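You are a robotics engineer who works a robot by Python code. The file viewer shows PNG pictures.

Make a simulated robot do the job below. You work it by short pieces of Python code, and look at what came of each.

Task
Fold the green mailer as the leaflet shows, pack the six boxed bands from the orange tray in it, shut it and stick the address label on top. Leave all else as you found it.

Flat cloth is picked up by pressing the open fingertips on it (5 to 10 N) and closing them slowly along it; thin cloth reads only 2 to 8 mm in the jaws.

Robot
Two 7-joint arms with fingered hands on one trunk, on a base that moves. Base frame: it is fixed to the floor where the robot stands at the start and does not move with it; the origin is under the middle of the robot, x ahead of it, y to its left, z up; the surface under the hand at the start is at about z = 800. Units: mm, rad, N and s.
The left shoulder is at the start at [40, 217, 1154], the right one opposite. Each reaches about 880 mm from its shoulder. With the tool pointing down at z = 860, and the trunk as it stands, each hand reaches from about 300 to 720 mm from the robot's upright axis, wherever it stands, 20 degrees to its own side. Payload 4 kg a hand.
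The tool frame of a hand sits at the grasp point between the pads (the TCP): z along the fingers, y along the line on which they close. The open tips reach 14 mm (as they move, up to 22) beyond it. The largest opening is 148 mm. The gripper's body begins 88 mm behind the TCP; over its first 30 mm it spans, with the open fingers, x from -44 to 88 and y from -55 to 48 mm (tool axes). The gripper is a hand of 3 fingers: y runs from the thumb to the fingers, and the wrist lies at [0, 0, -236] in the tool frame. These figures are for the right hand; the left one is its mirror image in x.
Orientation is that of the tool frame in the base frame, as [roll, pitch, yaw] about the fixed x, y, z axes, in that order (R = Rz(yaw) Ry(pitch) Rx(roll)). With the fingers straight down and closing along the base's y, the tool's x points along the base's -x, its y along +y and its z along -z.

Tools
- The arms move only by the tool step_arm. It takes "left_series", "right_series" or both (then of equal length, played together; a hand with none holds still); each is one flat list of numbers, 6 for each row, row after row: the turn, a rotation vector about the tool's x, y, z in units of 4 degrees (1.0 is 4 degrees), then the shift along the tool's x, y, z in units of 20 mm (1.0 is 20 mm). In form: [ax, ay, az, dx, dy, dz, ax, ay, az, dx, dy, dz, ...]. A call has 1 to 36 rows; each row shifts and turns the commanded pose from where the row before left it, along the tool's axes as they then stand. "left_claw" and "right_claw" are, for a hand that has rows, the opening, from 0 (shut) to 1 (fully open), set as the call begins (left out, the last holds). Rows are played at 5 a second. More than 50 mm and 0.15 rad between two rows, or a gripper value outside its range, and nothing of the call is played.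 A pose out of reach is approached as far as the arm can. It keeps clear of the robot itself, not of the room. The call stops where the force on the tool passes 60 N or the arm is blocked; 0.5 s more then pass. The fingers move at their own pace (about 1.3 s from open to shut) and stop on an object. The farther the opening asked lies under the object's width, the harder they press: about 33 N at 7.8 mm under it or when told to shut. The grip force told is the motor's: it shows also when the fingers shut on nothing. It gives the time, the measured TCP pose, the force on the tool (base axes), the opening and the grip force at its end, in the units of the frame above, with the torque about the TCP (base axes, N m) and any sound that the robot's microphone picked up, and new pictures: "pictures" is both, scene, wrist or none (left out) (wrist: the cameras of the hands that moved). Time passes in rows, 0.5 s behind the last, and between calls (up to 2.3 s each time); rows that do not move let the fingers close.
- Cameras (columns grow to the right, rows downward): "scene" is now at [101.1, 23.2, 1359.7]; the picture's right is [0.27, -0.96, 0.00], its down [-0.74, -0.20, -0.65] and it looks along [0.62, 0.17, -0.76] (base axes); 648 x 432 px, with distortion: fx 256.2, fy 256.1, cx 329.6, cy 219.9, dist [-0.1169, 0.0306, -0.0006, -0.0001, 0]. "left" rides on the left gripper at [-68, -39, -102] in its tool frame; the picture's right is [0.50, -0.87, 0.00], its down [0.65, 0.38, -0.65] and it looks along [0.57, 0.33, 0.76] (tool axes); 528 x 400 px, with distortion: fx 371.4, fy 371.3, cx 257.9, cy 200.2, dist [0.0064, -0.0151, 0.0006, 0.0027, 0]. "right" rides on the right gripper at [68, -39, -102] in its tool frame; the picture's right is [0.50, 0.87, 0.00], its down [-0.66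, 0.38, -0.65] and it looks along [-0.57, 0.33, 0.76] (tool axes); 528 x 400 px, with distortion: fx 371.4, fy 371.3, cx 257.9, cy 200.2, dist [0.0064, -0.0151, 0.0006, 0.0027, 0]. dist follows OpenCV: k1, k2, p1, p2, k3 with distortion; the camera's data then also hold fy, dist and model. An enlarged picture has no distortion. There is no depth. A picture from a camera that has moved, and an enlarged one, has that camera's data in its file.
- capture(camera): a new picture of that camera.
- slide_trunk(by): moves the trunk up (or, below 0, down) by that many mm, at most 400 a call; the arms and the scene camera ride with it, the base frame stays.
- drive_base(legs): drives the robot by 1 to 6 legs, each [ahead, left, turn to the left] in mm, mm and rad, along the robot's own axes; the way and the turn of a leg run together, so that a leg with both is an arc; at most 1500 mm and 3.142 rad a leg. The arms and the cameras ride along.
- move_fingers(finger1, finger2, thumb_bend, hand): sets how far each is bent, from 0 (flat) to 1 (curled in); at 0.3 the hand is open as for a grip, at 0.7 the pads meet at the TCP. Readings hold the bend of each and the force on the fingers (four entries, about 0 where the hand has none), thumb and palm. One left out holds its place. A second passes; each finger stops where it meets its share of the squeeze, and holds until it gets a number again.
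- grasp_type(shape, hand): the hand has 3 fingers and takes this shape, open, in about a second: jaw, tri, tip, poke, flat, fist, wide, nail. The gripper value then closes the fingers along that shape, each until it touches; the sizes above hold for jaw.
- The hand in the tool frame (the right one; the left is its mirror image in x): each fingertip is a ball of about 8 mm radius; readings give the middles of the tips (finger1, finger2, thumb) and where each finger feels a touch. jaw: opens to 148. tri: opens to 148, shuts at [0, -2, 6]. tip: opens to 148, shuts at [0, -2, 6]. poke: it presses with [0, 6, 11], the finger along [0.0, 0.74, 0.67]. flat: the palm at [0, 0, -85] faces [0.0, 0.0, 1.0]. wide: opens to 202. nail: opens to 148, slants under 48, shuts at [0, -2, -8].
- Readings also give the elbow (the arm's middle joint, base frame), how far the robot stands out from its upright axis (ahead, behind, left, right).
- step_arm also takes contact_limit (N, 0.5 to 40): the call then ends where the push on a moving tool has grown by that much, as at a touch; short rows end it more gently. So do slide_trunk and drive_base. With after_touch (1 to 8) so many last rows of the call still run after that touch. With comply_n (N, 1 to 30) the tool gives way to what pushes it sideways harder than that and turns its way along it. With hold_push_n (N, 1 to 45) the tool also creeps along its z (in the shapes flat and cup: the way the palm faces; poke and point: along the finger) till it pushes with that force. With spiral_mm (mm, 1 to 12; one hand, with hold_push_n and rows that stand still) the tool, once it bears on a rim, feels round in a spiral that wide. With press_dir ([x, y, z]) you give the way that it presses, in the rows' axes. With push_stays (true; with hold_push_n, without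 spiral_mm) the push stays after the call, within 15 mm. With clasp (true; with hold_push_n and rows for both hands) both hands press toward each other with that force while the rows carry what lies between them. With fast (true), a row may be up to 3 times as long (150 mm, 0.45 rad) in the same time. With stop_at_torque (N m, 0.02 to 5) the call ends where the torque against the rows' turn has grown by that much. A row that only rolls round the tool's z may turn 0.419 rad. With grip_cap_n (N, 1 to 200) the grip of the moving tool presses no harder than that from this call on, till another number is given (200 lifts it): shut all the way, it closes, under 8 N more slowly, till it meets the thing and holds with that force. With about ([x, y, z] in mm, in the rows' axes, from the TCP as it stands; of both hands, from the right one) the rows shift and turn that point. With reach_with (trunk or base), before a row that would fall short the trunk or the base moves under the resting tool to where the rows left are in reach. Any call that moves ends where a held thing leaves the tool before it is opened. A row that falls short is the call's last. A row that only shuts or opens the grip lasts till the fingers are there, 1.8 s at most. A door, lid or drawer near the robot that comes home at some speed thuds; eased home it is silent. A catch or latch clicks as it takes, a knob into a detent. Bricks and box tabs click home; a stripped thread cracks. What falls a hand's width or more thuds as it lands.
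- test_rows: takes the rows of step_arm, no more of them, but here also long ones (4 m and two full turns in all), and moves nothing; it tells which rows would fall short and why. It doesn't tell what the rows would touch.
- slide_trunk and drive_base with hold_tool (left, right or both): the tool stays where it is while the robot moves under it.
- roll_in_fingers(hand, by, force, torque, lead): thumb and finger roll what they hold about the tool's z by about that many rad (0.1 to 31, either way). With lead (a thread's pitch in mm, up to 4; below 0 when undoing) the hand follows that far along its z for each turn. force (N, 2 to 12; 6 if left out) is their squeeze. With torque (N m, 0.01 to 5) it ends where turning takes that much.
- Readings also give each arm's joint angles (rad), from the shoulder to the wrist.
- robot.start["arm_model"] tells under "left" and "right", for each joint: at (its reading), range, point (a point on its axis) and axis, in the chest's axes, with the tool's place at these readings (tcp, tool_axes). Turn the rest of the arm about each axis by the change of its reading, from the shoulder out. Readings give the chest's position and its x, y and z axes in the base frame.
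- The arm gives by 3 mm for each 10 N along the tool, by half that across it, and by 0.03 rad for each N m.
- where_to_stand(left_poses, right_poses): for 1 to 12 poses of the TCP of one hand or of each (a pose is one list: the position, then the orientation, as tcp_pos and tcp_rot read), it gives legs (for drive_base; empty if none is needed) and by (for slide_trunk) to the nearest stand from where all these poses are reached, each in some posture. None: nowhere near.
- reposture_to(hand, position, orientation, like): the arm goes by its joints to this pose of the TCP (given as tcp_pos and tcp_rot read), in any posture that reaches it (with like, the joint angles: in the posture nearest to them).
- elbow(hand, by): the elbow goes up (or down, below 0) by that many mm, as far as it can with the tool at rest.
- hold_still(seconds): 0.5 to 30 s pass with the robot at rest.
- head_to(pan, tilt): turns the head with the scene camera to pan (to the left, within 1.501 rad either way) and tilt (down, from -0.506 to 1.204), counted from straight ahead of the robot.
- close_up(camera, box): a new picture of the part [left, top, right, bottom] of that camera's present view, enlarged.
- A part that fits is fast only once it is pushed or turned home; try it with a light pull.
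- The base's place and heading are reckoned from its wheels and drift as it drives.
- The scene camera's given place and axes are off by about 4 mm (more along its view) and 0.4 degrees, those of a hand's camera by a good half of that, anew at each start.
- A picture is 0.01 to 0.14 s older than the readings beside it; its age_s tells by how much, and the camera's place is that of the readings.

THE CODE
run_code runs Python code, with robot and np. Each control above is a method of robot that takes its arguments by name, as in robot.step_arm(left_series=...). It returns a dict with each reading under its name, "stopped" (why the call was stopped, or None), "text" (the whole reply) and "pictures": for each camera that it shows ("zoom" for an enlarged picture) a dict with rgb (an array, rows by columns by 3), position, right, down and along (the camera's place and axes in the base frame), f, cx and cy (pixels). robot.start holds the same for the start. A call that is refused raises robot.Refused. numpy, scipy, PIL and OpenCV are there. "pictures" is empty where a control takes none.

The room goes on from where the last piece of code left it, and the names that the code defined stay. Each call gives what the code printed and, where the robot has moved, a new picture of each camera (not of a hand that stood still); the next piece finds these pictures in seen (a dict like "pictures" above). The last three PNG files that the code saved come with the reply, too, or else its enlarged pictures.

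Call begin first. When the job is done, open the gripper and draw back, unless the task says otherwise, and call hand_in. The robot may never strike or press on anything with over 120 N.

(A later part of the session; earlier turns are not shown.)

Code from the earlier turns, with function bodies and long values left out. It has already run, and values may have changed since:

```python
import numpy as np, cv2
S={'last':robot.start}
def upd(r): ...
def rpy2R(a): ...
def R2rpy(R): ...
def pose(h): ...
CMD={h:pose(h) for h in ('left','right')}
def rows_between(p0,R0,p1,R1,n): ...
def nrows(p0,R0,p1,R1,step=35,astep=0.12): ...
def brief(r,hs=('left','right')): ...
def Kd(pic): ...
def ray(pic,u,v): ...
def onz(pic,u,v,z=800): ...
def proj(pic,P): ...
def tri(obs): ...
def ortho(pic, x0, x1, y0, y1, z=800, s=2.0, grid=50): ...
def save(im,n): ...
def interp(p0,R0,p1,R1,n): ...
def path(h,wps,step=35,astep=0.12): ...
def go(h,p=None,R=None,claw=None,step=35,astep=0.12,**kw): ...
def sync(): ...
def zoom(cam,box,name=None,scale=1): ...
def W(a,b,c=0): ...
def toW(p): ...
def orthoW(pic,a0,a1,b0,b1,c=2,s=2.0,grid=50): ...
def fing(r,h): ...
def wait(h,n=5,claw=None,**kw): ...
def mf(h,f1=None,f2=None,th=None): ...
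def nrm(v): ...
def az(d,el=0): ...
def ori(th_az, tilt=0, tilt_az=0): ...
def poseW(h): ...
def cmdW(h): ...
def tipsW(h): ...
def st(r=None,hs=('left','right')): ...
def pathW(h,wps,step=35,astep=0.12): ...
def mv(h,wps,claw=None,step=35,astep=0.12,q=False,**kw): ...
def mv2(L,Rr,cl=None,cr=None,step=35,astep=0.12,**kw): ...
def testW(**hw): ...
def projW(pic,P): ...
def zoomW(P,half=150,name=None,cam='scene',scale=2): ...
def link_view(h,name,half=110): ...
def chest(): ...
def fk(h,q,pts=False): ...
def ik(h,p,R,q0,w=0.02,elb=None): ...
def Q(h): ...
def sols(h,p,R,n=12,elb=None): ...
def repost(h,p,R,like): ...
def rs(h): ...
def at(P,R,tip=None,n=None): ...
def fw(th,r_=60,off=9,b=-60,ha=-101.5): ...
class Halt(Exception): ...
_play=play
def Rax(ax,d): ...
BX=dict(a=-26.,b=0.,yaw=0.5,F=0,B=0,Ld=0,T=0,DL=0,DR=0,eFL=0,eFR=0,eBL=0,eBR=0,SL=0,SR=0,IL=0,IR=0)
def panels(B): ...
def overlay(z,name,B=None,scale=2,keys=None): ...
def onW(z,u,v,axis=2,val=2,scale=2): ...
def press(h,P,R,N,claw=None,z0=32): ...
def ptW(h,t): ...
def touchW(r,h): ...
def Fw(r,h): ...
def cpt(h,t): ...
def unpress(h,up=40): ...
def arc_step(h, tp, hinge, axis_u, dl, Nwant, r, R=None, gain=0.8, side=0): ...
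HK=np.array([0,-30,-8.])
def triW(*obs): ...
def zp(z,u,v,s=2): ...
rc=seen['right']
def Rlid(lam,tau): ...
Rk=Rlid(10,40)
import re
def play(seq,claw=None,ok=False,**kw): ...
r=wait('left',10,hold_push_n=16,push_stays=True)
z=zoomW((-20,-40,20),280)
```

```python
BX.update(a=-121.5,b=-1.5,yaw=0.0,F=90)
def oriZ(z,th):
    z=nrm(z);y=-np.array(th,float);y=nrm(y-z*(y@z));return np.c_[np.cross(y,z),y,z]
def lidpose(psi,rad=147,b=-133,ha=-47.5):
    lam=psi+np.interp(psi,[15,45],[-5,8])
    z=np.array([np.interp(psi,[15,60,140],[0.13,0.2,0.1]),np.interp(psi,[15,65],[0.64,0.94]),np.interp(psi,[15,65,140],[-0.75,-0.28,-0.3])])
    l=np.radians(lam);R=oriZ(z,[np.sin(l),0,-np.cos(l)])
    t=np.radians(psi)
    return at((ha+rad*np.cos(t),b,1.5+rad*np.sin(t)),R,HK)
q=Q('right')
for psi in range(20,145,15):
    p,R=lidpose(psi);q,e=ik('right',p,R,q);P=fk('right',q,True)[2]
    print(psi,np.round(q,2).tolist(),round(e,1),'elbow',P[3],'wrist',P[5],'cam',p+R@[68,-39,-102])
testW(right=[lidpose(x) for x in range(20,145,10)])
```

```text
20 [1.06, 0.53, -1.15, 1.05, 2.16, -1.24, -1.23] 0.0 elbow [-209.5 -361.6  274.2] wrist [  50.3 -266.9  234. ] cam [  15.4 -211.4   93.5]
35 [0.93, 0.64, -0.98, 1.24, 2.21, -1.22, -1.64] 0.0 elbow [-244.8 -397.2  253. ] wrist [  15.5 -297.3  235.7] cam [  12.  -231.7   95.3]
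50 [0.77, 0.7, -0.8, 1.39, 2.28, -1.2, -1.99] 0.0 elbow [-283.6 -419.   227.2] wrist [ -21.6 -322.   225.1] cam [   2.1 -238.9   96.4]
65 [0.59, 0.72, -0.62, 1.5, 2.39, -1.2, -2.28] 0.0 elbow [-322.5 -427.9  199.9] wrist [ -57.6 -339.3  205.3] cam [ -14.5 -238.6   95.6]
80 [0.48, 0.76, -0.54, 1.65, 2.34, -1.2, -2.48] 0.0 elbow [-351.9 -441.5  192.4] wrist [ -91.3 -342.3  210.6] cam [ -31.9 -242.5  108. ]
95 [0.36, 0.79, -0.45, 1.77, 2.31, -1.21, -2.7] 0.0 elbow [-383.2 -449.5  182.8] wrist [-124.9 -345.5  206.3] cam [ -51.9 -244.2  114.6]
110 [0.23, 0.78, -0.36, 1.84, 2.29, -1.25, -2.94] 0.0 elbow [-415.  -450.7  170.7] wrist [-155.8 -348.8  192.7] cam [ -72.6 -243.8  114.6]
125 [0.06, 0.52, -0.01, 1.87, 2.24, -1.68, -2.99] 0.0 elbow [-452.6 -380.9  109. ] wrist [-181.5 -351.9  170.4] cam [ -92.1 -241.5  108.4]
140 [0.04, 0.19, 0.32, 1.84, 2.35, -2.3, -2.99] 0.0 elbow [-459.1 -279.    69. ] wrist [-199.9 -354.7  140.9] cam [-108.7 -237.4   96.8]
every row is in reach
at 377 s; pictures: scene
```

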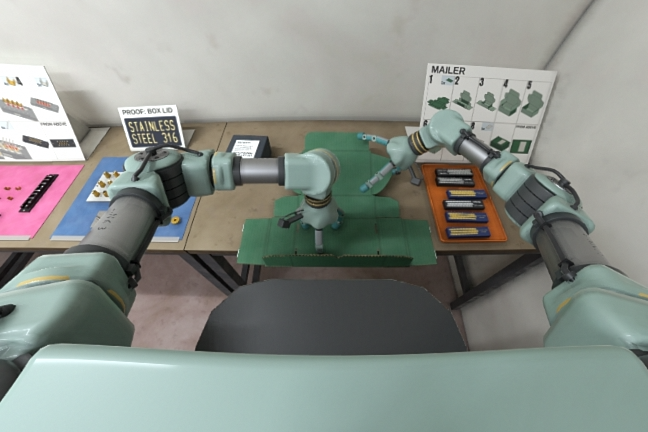

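```python
def rpt(r,h='right'):
    print(tipsW(h)[2],'F',Fw(r,h),r[h+'_finger forces'],r.get(h+'_touch'))
for psi in (25,35,45,55):
    r=mv('right',[lidpose(psi-5)+(2,),lidpose(psi)+(2,),(None,None,2)],q=True);rpt(r)
st(r)
BX.update(B=50,Ld=18,DR=8)
z=zoomW((-10,-40,100),300);overlay(z,'a.png')
```

```text
[  86.2 -133.2   62.4] F [ 1.1 -0.5 -1.5] [0.0, 0.1, 0.1, 0.0, 2.2, 0.0] [None, None, [-0.5, -27.3, -10.1]]
[  72.9 -132.5   86.7] F [ 1.  -0.  -1.7] [0.0, 0.0, 0.0, 0.0, 2.4, 0.0] [None, None, [0.0, -26.8, -9.7]]
[  58.1 -132.3  104.3] F [ 1.3 -0.2 -1.6] [0.0, 0.0, 0.0, 0.0, 2.0, 0.1] [None, None, [-0.8, -26.0, -9.1]]
[  36.6 -131.4  122.2] F [ 1.5 -0.4 -1.2] [0.1, 0.1, 0.0, 0.1, 1.7, 0.1] [None, None, [0.0, -26.3, -9.6]]
L tcp [-104.4   45.4   17.9] z [-0.0, -0.01, -1.0] F [-0.5  2.8 16.9] w 74.3 ff [5.6, 11.6, 0.1, 0.0] tips [[-149.0, 46.6, 11.9], [-82.6, 6.3, 12.2], [-81.5, 84.3, 12.0]] err 1.0
R tcp [   9.9 -113.7  130.3] z [0.19, 0.9, -0.39] F [ 1.5 -0.4 -1.2] w 108.5 ff [0.1, 0.1, 1.7, 0.1] tips [[-77.4, -127.2, 73.3], [2.8, -77.7, 227.6], [36.6, -131.4, 122.2]] err 3.2
  > left_touch: [[-40.3, 21.1, 15.4], [39.2, 19.9, 15.8], -]
  > right_touch: [-, -, [0.0, -26.3, -9.6]]
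at 383 s; pictures: scene, right, a.png
```

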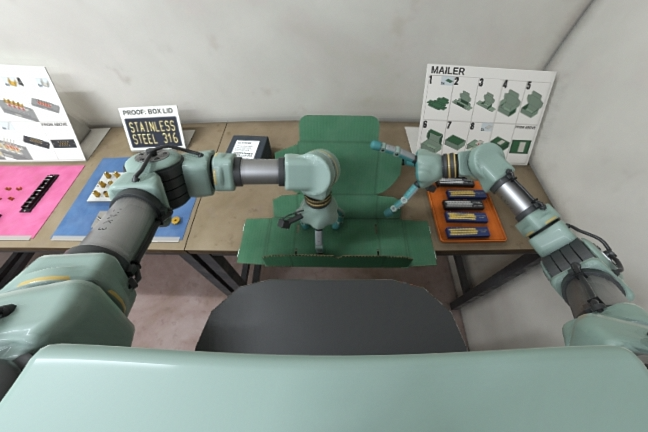

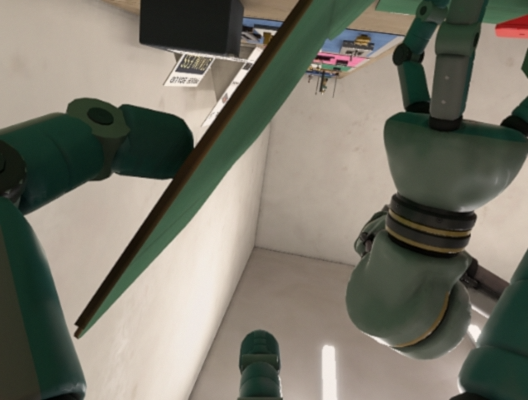

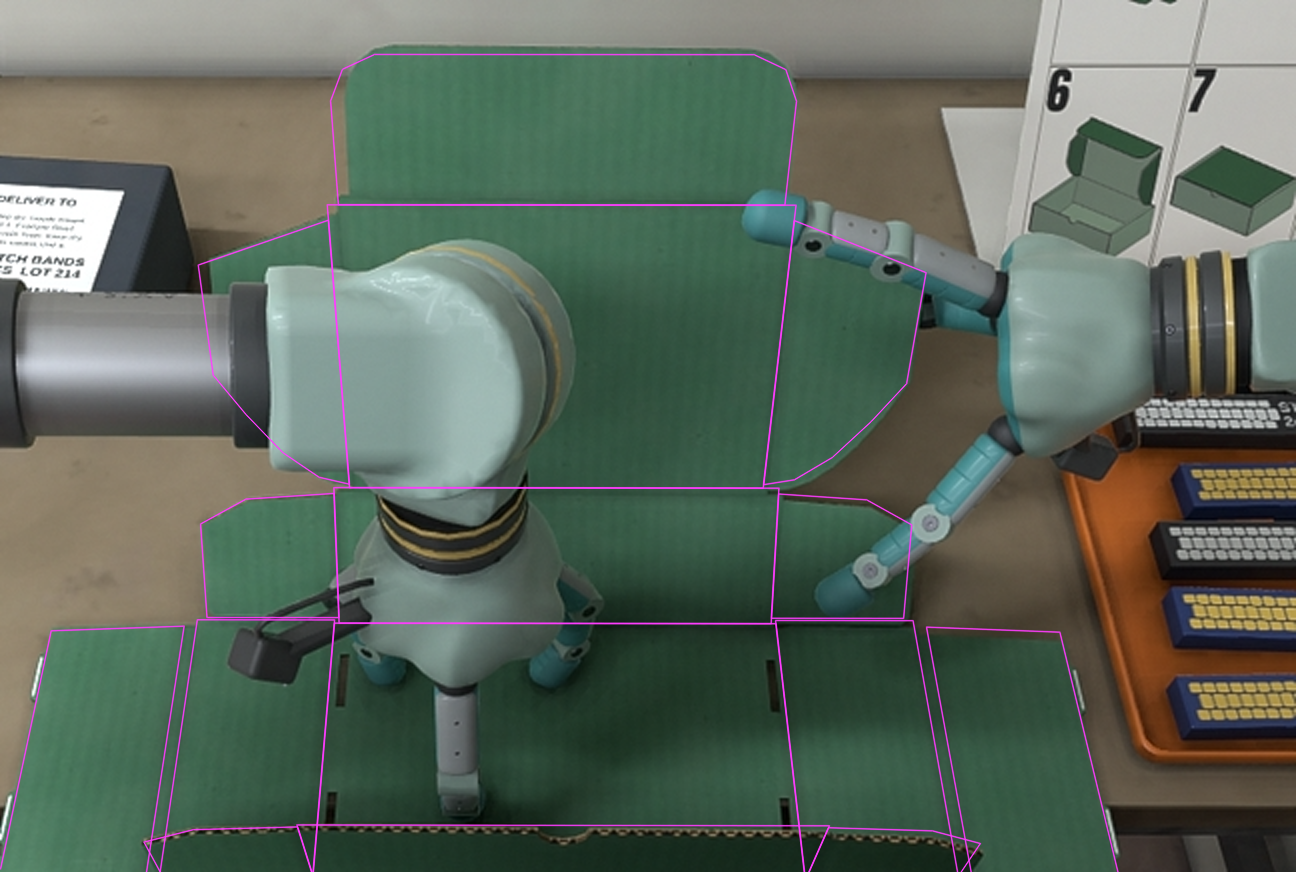

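```python
r=mf('right',0.45,0.45)
for psi,b in ((65,-124),(76,-116)):
    r=mv('right',[lidpose(psi-5,b=b+4)+(2,),lidpose(psi,b=b)+(2,),(None,None,3)],q=True);rpt(r)
for psi in (66,56,46,38):
    r=mv('right',[lidpose(psi,b=-118)+(3,),(None,None,2)],q=True);rpt(r)
st(r)
BX.update(B=40,Ld=0,DR=0)
z=zoomW((-10,-40,100),300);overlay(z,'a.png')
```

```text
[  14.5 -122.7  134.5] F [ 1.8  0.8 -0.4] [0.1, 0.0, 0.1, 0.0, 1.5, 0.0] [None, None, [-0.3, -26.7, -8.9]]
[ -12.9 -115.2  145.4] F [1.8 0.2 0.4] [0.1, 0.1, 0.1, 0.1, 1.6, 0.0] [None, None, [0.0, -25.4, -7.2]]
[  13.8 -118.   137.4] F [ 0.8  0.1 -0.6] [0.0, 0.1, 0.0, 0.1, 1.0, 0.0] [None, None, [0.0, -24.5, -9.6]]
[  33.3 -117.   124.4] F [ 0.7 -0.1 -0.4] [0.0, 0.0, 0.0, 0.0, 0.9, 0.0] [None, None, [0.1, -24.7, -9.7]]
[  52.8 -117.9  108.2] F [ 0.5  0.1 -1. ] [0.0, 0.0, 0.0, 0.1, 0.5, 0.0] [None, None, [-0.7, -24.3, -10.9]]
[  66.8 -116.9   92. ] F [ 0.5 -0.8 -0.3] [0.0, 0.0, 0.0, 0.1, 0.8, 0.1] [None, None, [-3.6, -48.4, -60.9]]
L tcp [-104.7   45.2   17.7] z [-0.0, -0.01, -1.0] F [ 0.3  3.1 16.7] w 74.0 ff [7.9, 8.7, 0.0, 0.0] tips [[-149.7, 44.2, 11.1], [-82.6, 5.8, 12.3], [-82.6, 83.8, 12.0]] err 1.1
R tcp [ 47.2 -95.7 103.5] z [0.17, 0.81, -0.55] F [ 0.5 -0.8 -0.3] w 60.4 ff [0.0, 0.0, 0.8, 0.1] tips [[-3.6, -91.8, 83.0], [62.1, -64.1, 144.7], [66.8, -116.9, 92.0]] err 1.9
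  > left_touch: [[-40.7, 20.5, 15.0], [40.8, 21.7, 15.0], -]
  > right_touch: [-, -, [-3.6, -48.4, -60.9]]
at 394 s; pictures: scene, right, a.png
```

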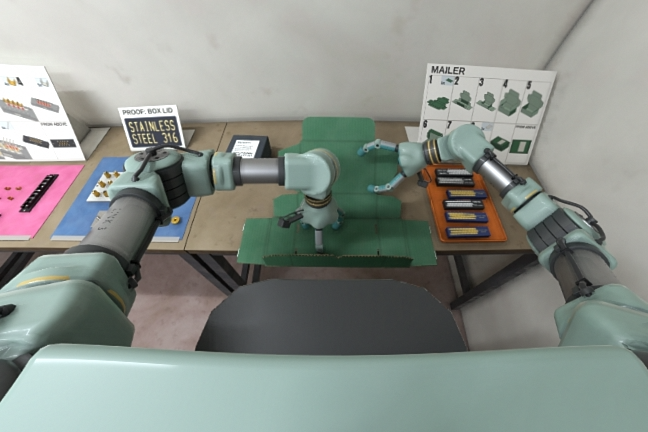

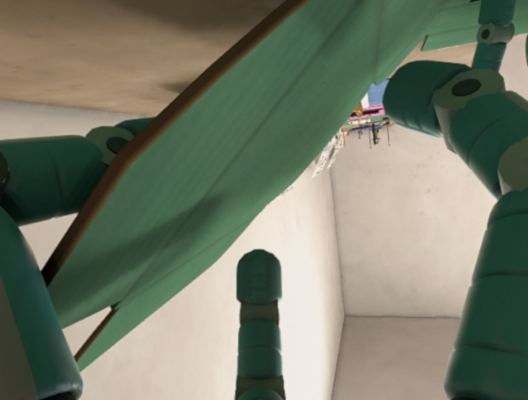

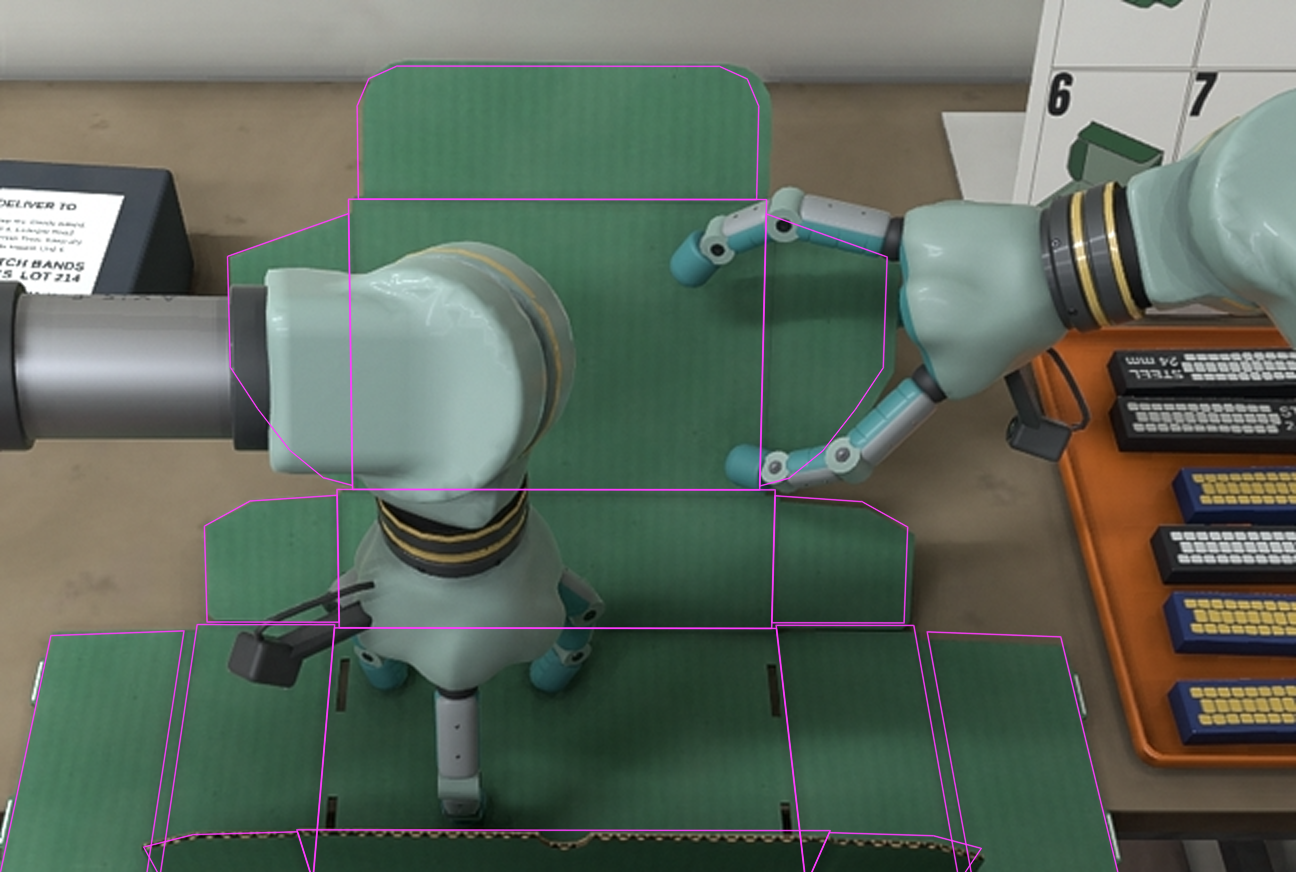

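```python
r=mv('right',[lidpose(38,b=-128)+(2,)],q=True)
unpress('left',100)
r=mv('left',[((-114,218,120),ori(0))],claw=0.53,q=True)
press('left',(-114,217,20),ori(0),28)
BX.update(yaw=-0.6,B=42)
z=zoomW((-40,20,60),330);overlay(z,'a.png')
```

```text
L tcp [-113.9  215.2   17.9] z [-0.01, 0.0, -1.0] F [-2.   1.4 23.1] w 78.8 ff [16.3, 12.4, 0.0, 0.1] tips [[-137.7, 256.2, 11.8], [-138.3, 174.8, 12.1], [-65.3, 214.5, 12.7]] err 0.0
  > left_touch: [[-43.7, 21.7, 15.6], [43.2, 21.0, 15.4], -]
at 405 s; pictures: scene, right, left, a.png
```

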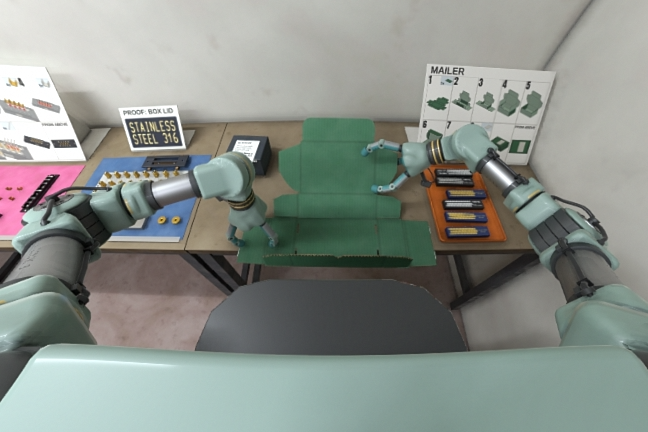

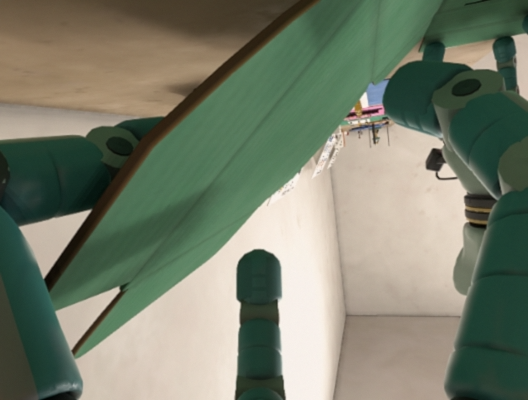

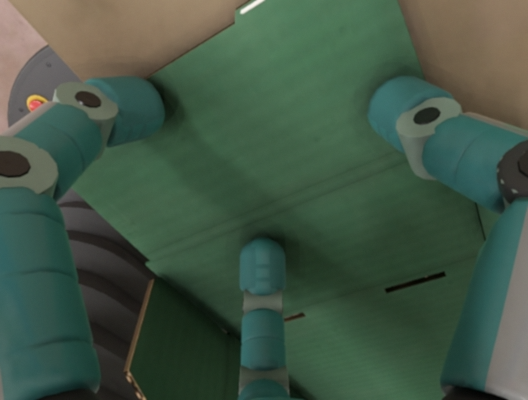

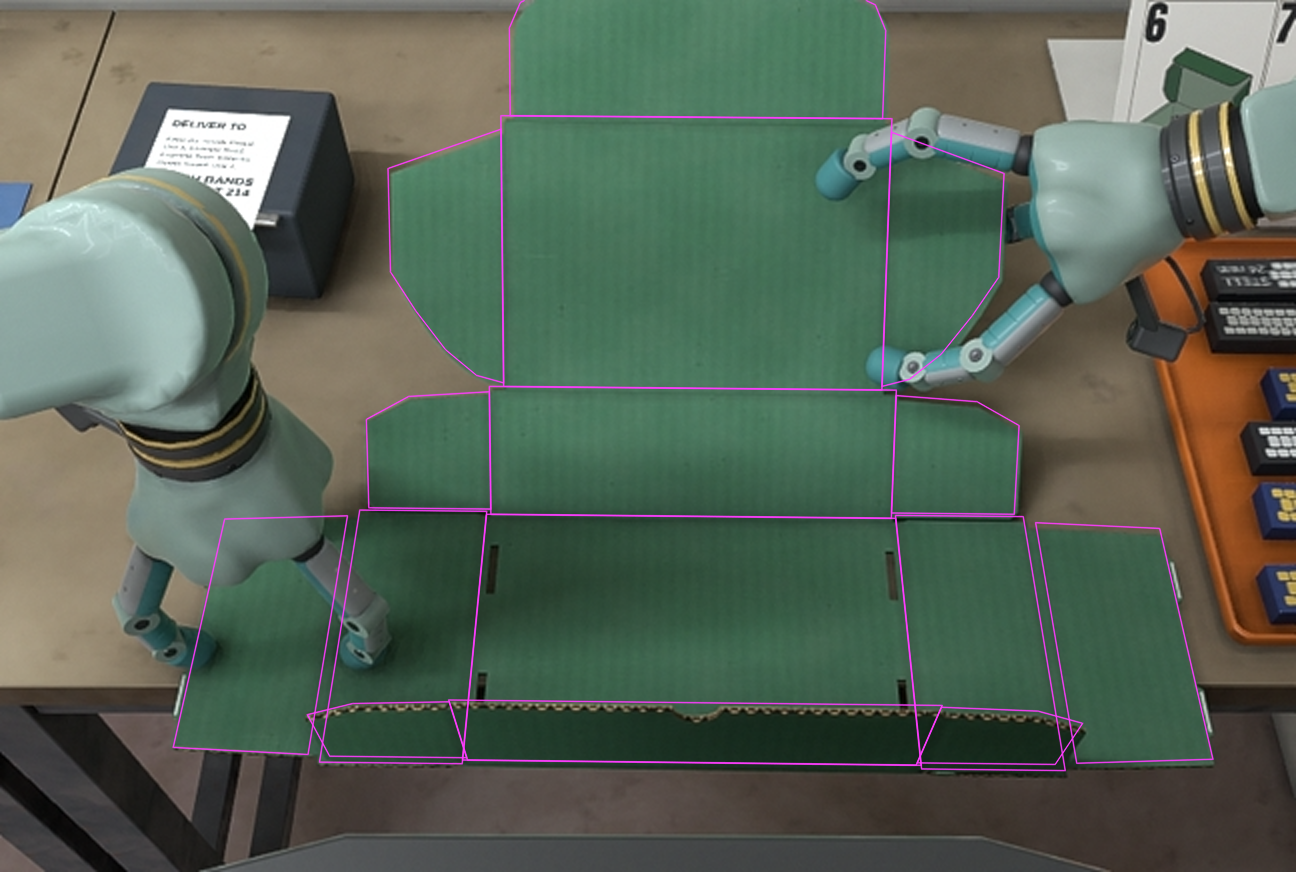

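```python
CMD['left']=pose('left');p,R=cmdW('left')
r=mv('left',[(None,Rax([0,1,0],2.0)@R,3),(None,None,5)],hold_push_n=30,push_stays=True)
def lidpose(psi,rad=147,b=-116,ha=-48.5):
    lam=min(psi+np.interp(psi,[15,45],[-5,8]),122)
    z=np.array([np.interp(psi,[15,60,140],[0.13,0.2,0.05]),np.interp(psi,[15,65],[0.64,0.94]),np.interp(psi,[15,65,140],[-0.75,-0.28,-0.3])])
    l=np.radians(lam);R=oriZ(z,[np.sin(l),0,-np.cos(l)])
    t=np.radians(psi)
    return at((ha+rad*np.cos(t),b,1.5+rad*np.sin(t)),R,HK)
r=mv('right',[lidpose(45,b=-126)+(2,),lidpose(55,b=-120)+(2,),lidpose(65)+(2,)],q=True)
for psi in (76,88,100):
    r=mv('right',[lidpose(psi-6)+(2,),lidpose(psi)+(2,),(None,None,2)],q=True);rpt(r)
st(r)
BX.update(B=94,Ld=17,DR=3)
z=zoomW((-60,20,100),330);overlay(z,'a.png')
```

```text
L tcp [-112.   215.3   17.5] z [-0.01, -0.0, -1.0] F [-4.   1.9 29.8] w 78.2 ff [9.8, 7.9, 12.7, 0.0] tips [[-137.0, 256.3, 11.5], [-136.0, 174.8, 11.6], [-65.1, 215.4, 10.8]] err 0.0
  > left_touch: [[-43.3, 20.6, 14.9], [43.1, 20.7, 14.9], [-1.3, -51.1, 14.0]]
  > right_touch: [-, -, [-0.3, -24.4, -12.0]]
[ -12.  -114.7  142.9] F [ 1.2 -0.4 -0.6] [0.0, 0.0, 0.0, 0.0, 1.4, 0.0] [None, None, [-1.7, -25.4, -9.6]]
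[ -43.9 -115.3  148.8] F [ 1.7 -0.1 -0.4] [0.1, 0.0, 0.0, 0.0, 1.4, 0.0] [None, None, [-0.7, -25.2, -8.7]]
[ -72.9 -114.8  147.3] F [ 1.4 -0.3 -0.3] [0.0, 0.0, 0.0, 0.0, 1.3, 0.1] [None, None, [-0.8, -25.2, -8.5]]
L tcp [-110.4  214.7   18.1] z [-0.01, -0.0, -1.0] F [-3.3  0.5 29.2] w 78.3 ff [7.0, 7.0, 15.6, 0.1] tips [[-134.2, 255.6, 12.3], [-134.7, 174.0, 12.4], [-63.7, 215.0, 10.9]] err 1.8
R tcp [-102.1 -106.5  135.2] z [0.12, 0.95, -0.29] F [ 1.4 -0.3 -0.3] w 61.3 ff [0.0, 0.0, 1.3, 0.1] tips [[-112.7, -115.5, 82.1], [-140.4, -85.9, 167.2], [-72.9, -114.8, 147.3]] err 1.4
  > left_touch: [[-43.4, 21.7, 15.0], [42.5, 21.7, 15.1], [0.2, -50.8, 14.5]]
  > right_touch: [-, -, [-0.8, -25.2, -8.5]]
at 414 s; pictures: scene, right, a.png
```

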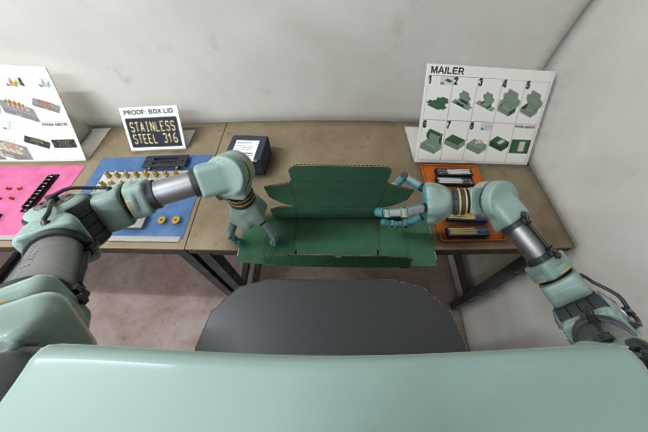

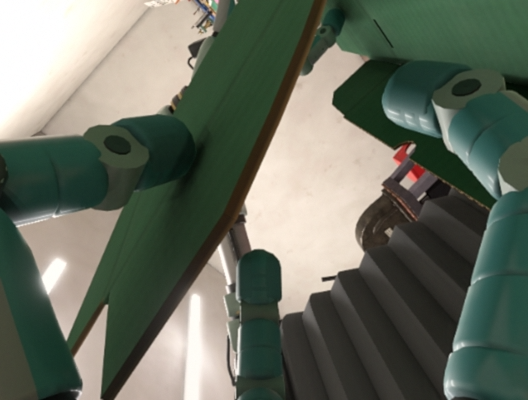

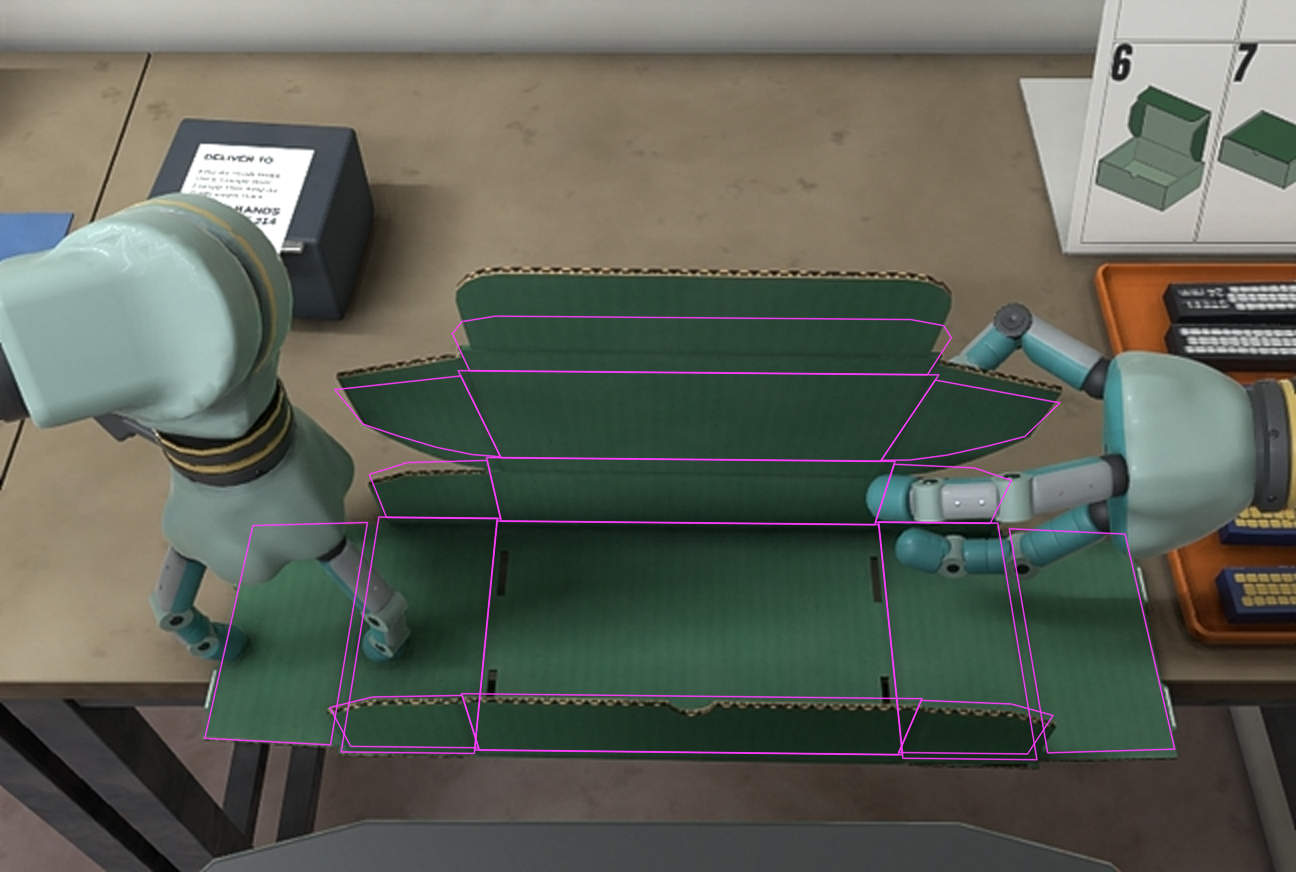

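```python
for psi in (112,120,126):
    r=mv('right',[lidpose(psi-4,ha=-51)+(2,),lidpose(psi,ha=-51)+(2,),(None,None,2)],q=True);rpt(r)
print(np.round(Q('right'),2).tolist())
BX.update(B=122,Ld=10,DR=2,a=-124,yaw=-0.9)
z=zoomW((-60,20,100),330);overlay(z,'a.png')
for psi in (115,104,94,85,76):
    r=mv('right',[lidpose(psi,ha=-51)+(3,),(None,None,1)],q=True);rpt(r)
BX.update(B=87,Ld=0,DR=0)
z=zoomW((-60,20,100),330);overlay(z,'b.png')
```

```text
[-105.6 -115.6  139.5] F [ 1.2 -0.4  0.1] [0.1, 0.1, 0.1, 0.0, 1.3, 0.1] [None, None, [-0.6, -24.5, -7.1]]
[-124.1 -115.5  130.8] F [ 1.1 -0.4  0.3] [0.0, 0.0, 0.1, 0.0, 1.3, 0.0] [None, None, [0.2, -25.2, -7.1]]
[-136.4 -113.5  123.5] F [ 2.  -0.1  0.3] [0.0, 0.0, 0.0, 0.0, 1.3, 0.0] [None, None, [0.6, -24.6, -5.9]]
[0.08, 0.6, -0.14, 1.9, 2.24, -1.54, -2.85]
[-112.7 -114.9  137.2] F [ 1.3 -0.3  0. ] [0.1, 0.0, 0.1, 0.0, 0.6, 0.0] [None, None, [-0.1, -24.2, -7.6]]
[ -87.4 -114.   146.1] F [ 0.3 -0.3 -0.6] [0.0, 0.1, 0.0, 0.1, 0.2, 0.0] [None, None, [-1.1, -22.9, -7.9]]
[ -61.  -114.5  149.4] F [ 0.2  0.3 -0.3] [0.1, 0.0, 0.0, 0.1, 0.1, 0.0] None
[ -38.  -115.4  149.9] F [-0.4 -0.9  0.3] [0.1, 0.0, 0.1, 0.0, 0.0, 0.1] None
[ -15.9 -115.4  146.2] F [0.3 0.4 0.2] [0.0, 0.1, 0.0, 0.1, 0.0, 0.0] None
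at 425 s; pictures: scene, right, a.png, b.png
```

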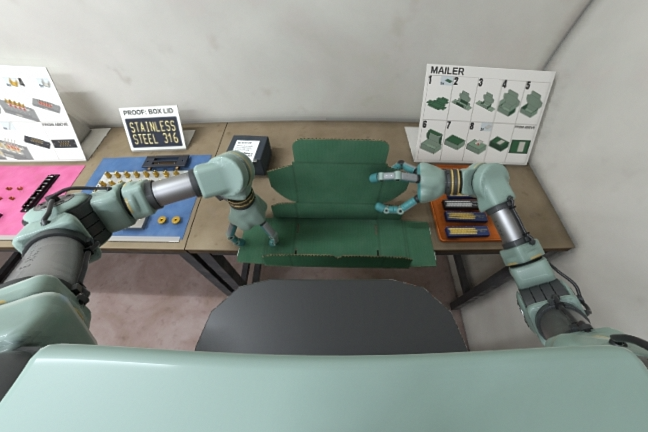

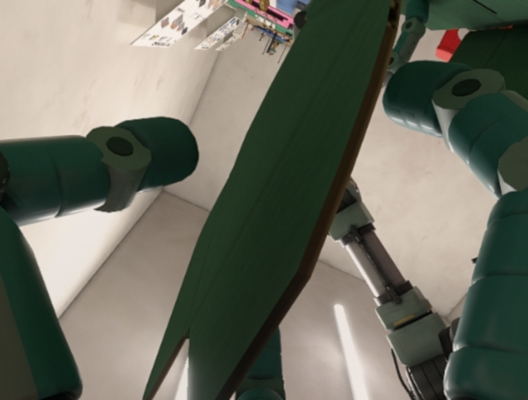

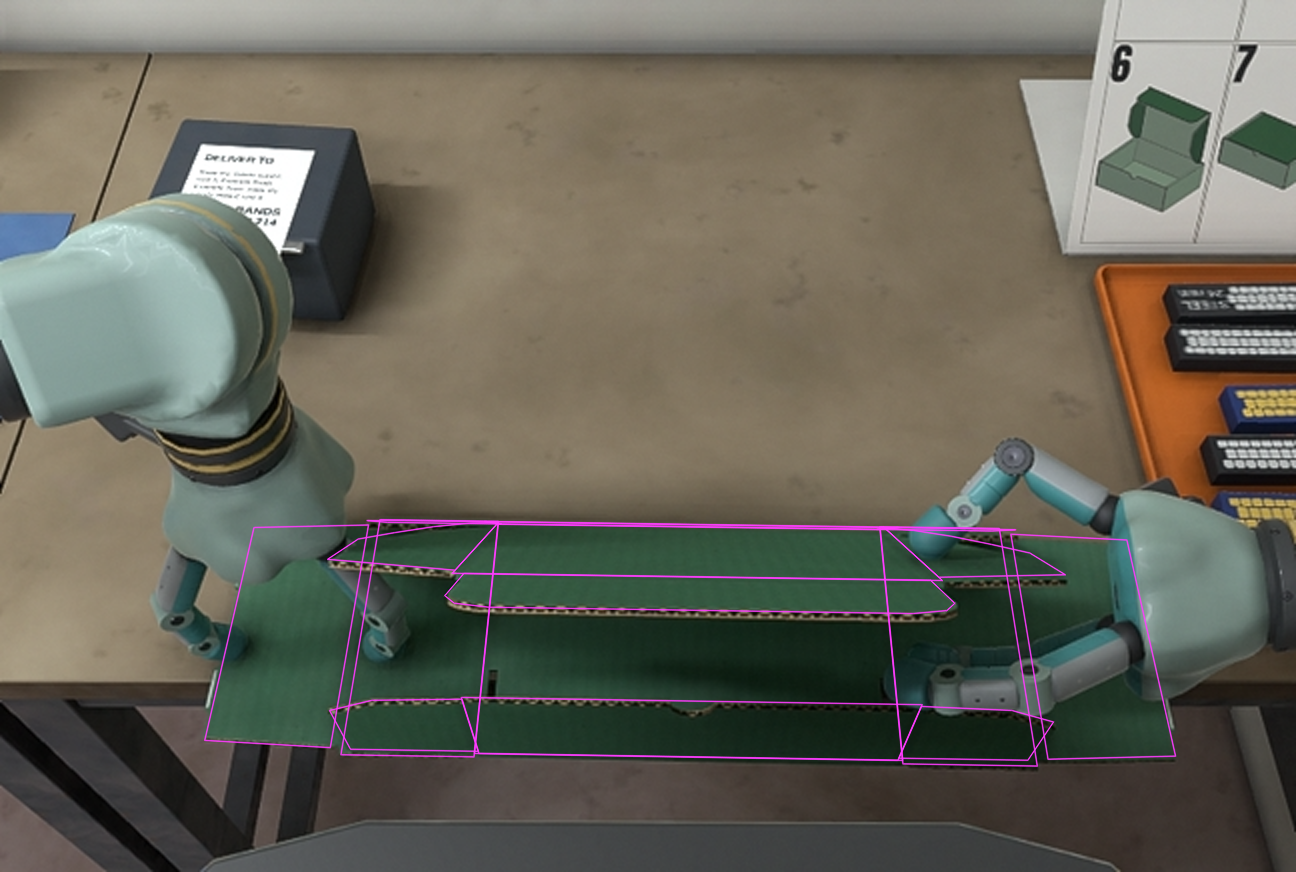

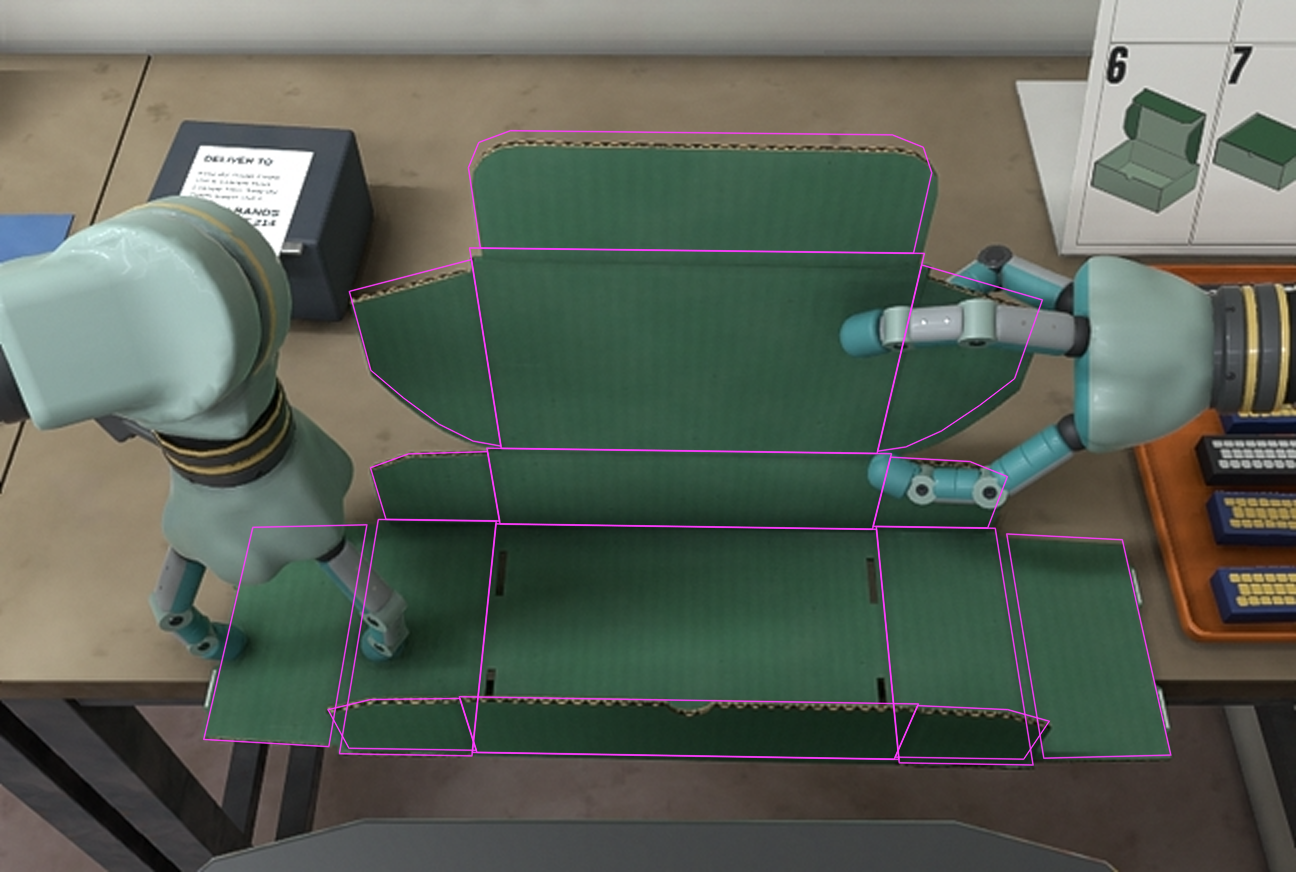

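```python
BX.update(B=89,a=-124,yaw=-1.0,b=-2)
r=mv('right',[lidpose(85,ha=-51)+(2,),lidpose(85,b=-215,ha=-51)],q=True)
p,R=cmdW('right')
r=mv('right',[((-100,-260,160),Rax([0,-1,0],30)@ori(-90,35,90)),((-150,-255,140),ori(-48))])
r=upd(robot.grasp_type(shape='jaw',hand='right'));r=upd(robot.hold_still(seconds=0.7))
r=mf('right',0.0,0.3,0.0);r=upd(robot.hold_still(seconds=1));fing(r,'right');rs('right')
print(np.round(Q('right'),2).tolist(),toW(r['right_elbow']))
F2={'right':np.array([-71,41,6.]),'left':np.array([71,41,6.])}
def earpt(k,phi,r_=52,c=35,off=8.5):
    B=dict(BX);B[k]=phi;f=panels(B)[1][k]
    return f[0]+r_*f[1]+(c-1.5)*f[2]-off*f[3]
Re=ori(-48)
testW(right=[at(earpt('eFR',-12,c=110),Re,F2['right'])]+[at(earpt('eFR',x),Re,F2['right']) for x in (-12,30,60,90,122)])
z=zoomW((-60,-150,30),330);overlay(z,'b.png')
```

```text
R tcp [-150.  -253.2  142.1] z [0.0, 0.0, -1.0] F [-0.  -0.7 -0.4] w 60.5 ff [0.1, 0.0, 0.0, 0.0] tips [[-203.3, -265.2, 136.3], [-133.2, -202.1, 136.7], [-129.0, -276.1, 150.1]] err 2.8
  > left_touch: [[-43.7, 22.7, 15.3], [43.4, 22.0, 14.3], [-0.4, -49.8, 16.0]]
fingers [0.01, 0.3, 0.01] [[97.0, 56.1, -13.7], [-71.3, 41.5, 6.0], [-0.4, -111.9, -14.1]] 179.2
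[1.07, 0.98, -1.09, 2.18, 2.16, -2.21, -0.4] [-295.5 -487.   328.9]
every row is in reach
at 435 s; pictures: scene, right, b.png
```

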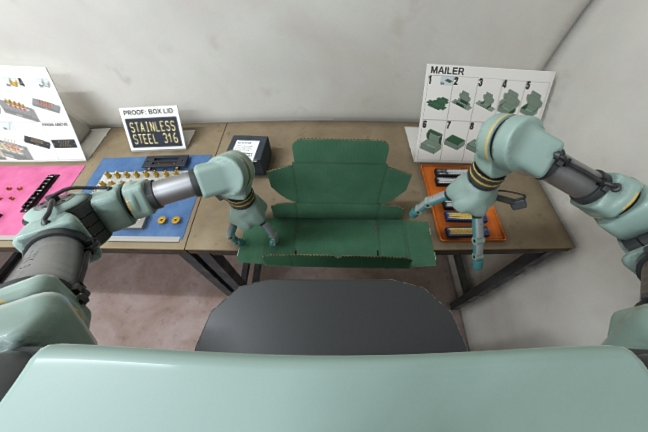

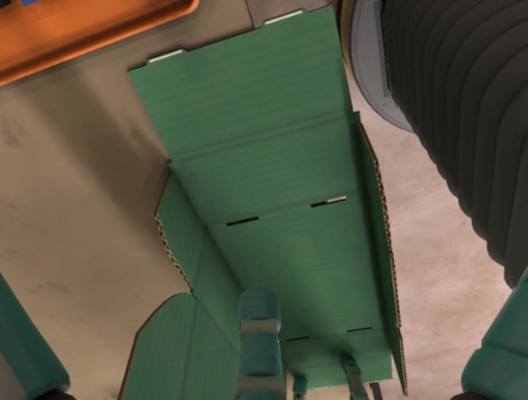

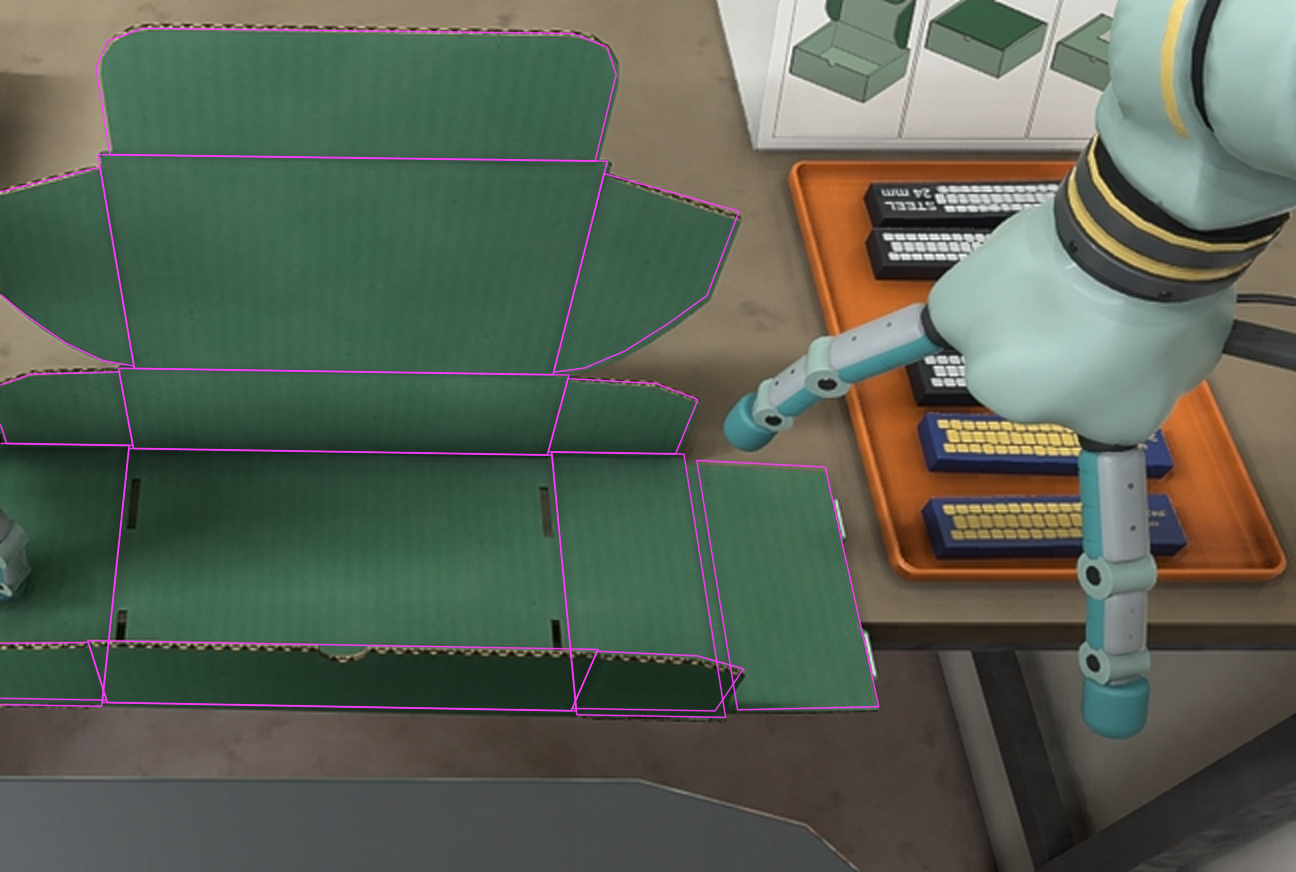

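```python
BX.update(F=89.5)
h='right';k='eFR'
r=mv(h,[at(earpt(k,-14,c=110),Re,F2[h]),at(earpt(k,-14),Re,F2[h])]);rs(h)
def rpt(r,h='right',i=2): print(tipsW(h)[i],'F',Fw(r,h),r[h+'_finger forces'],r.get(h+'_touch'))
for ph in (15,45,75,100,124):
    r=mv(h,[at(earpt(k,ph-15),Re,F2[h],n=2),at(earpt(k,ph),Re,F2[h],n=2),(None,None,2)],q=True);rpt(r,h,1)
BX[k]=122
z=zoomW((-130,-110,30),170);overlay(z,'a.png')
r=mv(h,[at(earpt(k,ph),Re,F2[h],n=2) for ph in (105,85,65,55)]+[(None,None,2)],q=True);rpt(r,h,1)
BX[k]=88
z=zoomW((-130,-110,30),170);overlay(z,'b.png')
```

```text
R tcp [-247.7 -240.3   39.1] z [0.0, 0.0, -1.0] F [-0.3  0.1  0.1] w 179.2 ff [0.0, 0.1, 0.0, 0.0] tips [[-357.3, -263.7, 52.6], [-222.6, -161.7, 33.3], [-172.4, -323.1, 53.1]] err 1.9
  > left_touch: [[-43.1, 22.0, 14.9], [42.7, 20.6, 15.3], [-0.3, -50.9, 14.0]]
[-193.4 -165.7   36.9] F [-1.   0.2 -0.1] [0.0, 1.1, 0.0, 0.0, 0.1, 0.1] [None, [-81.2, 39.3, 11.6], None]
[-148.7 -150.5   43.3] F [-0.7 -0.6 -0.3] [0.0, 0.8, 0.0, 0.1, 0.0, 0.0] [None, [-102.1, 32.2, 0.5], None]
[-124.6 -126.5   50.5] F [ 0.3 -0.8  0.2] [0.1, 0.6, 0.0, 0.0, 0.0, 0.1] [None, [-99.1, 40.1, -8.4], None]
[-126.3 -120.7   46.7] F [ 0.4 -0.5  0. ] [0.0, 0.6, 0.0, 0.0, 0.0, 0.0] [None, [-83.6, 31.1, -10.3], None]
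[-132.6 -103.    46.5] F [ 0.4 -0.3  0.2] [0.0, 0.8, 0.0, 0.0, 0.0, 0.0] [None, [-82.0, 31.9, -12.3], None]
[-143.9 -160.6   45.8] F [ 0.2 -0.1  0.2] [0.0, 0.0, 0.0, 0.1, 0.1, 0.1] None
at 449 s; pictures: scene, right, a.png, b.png
```

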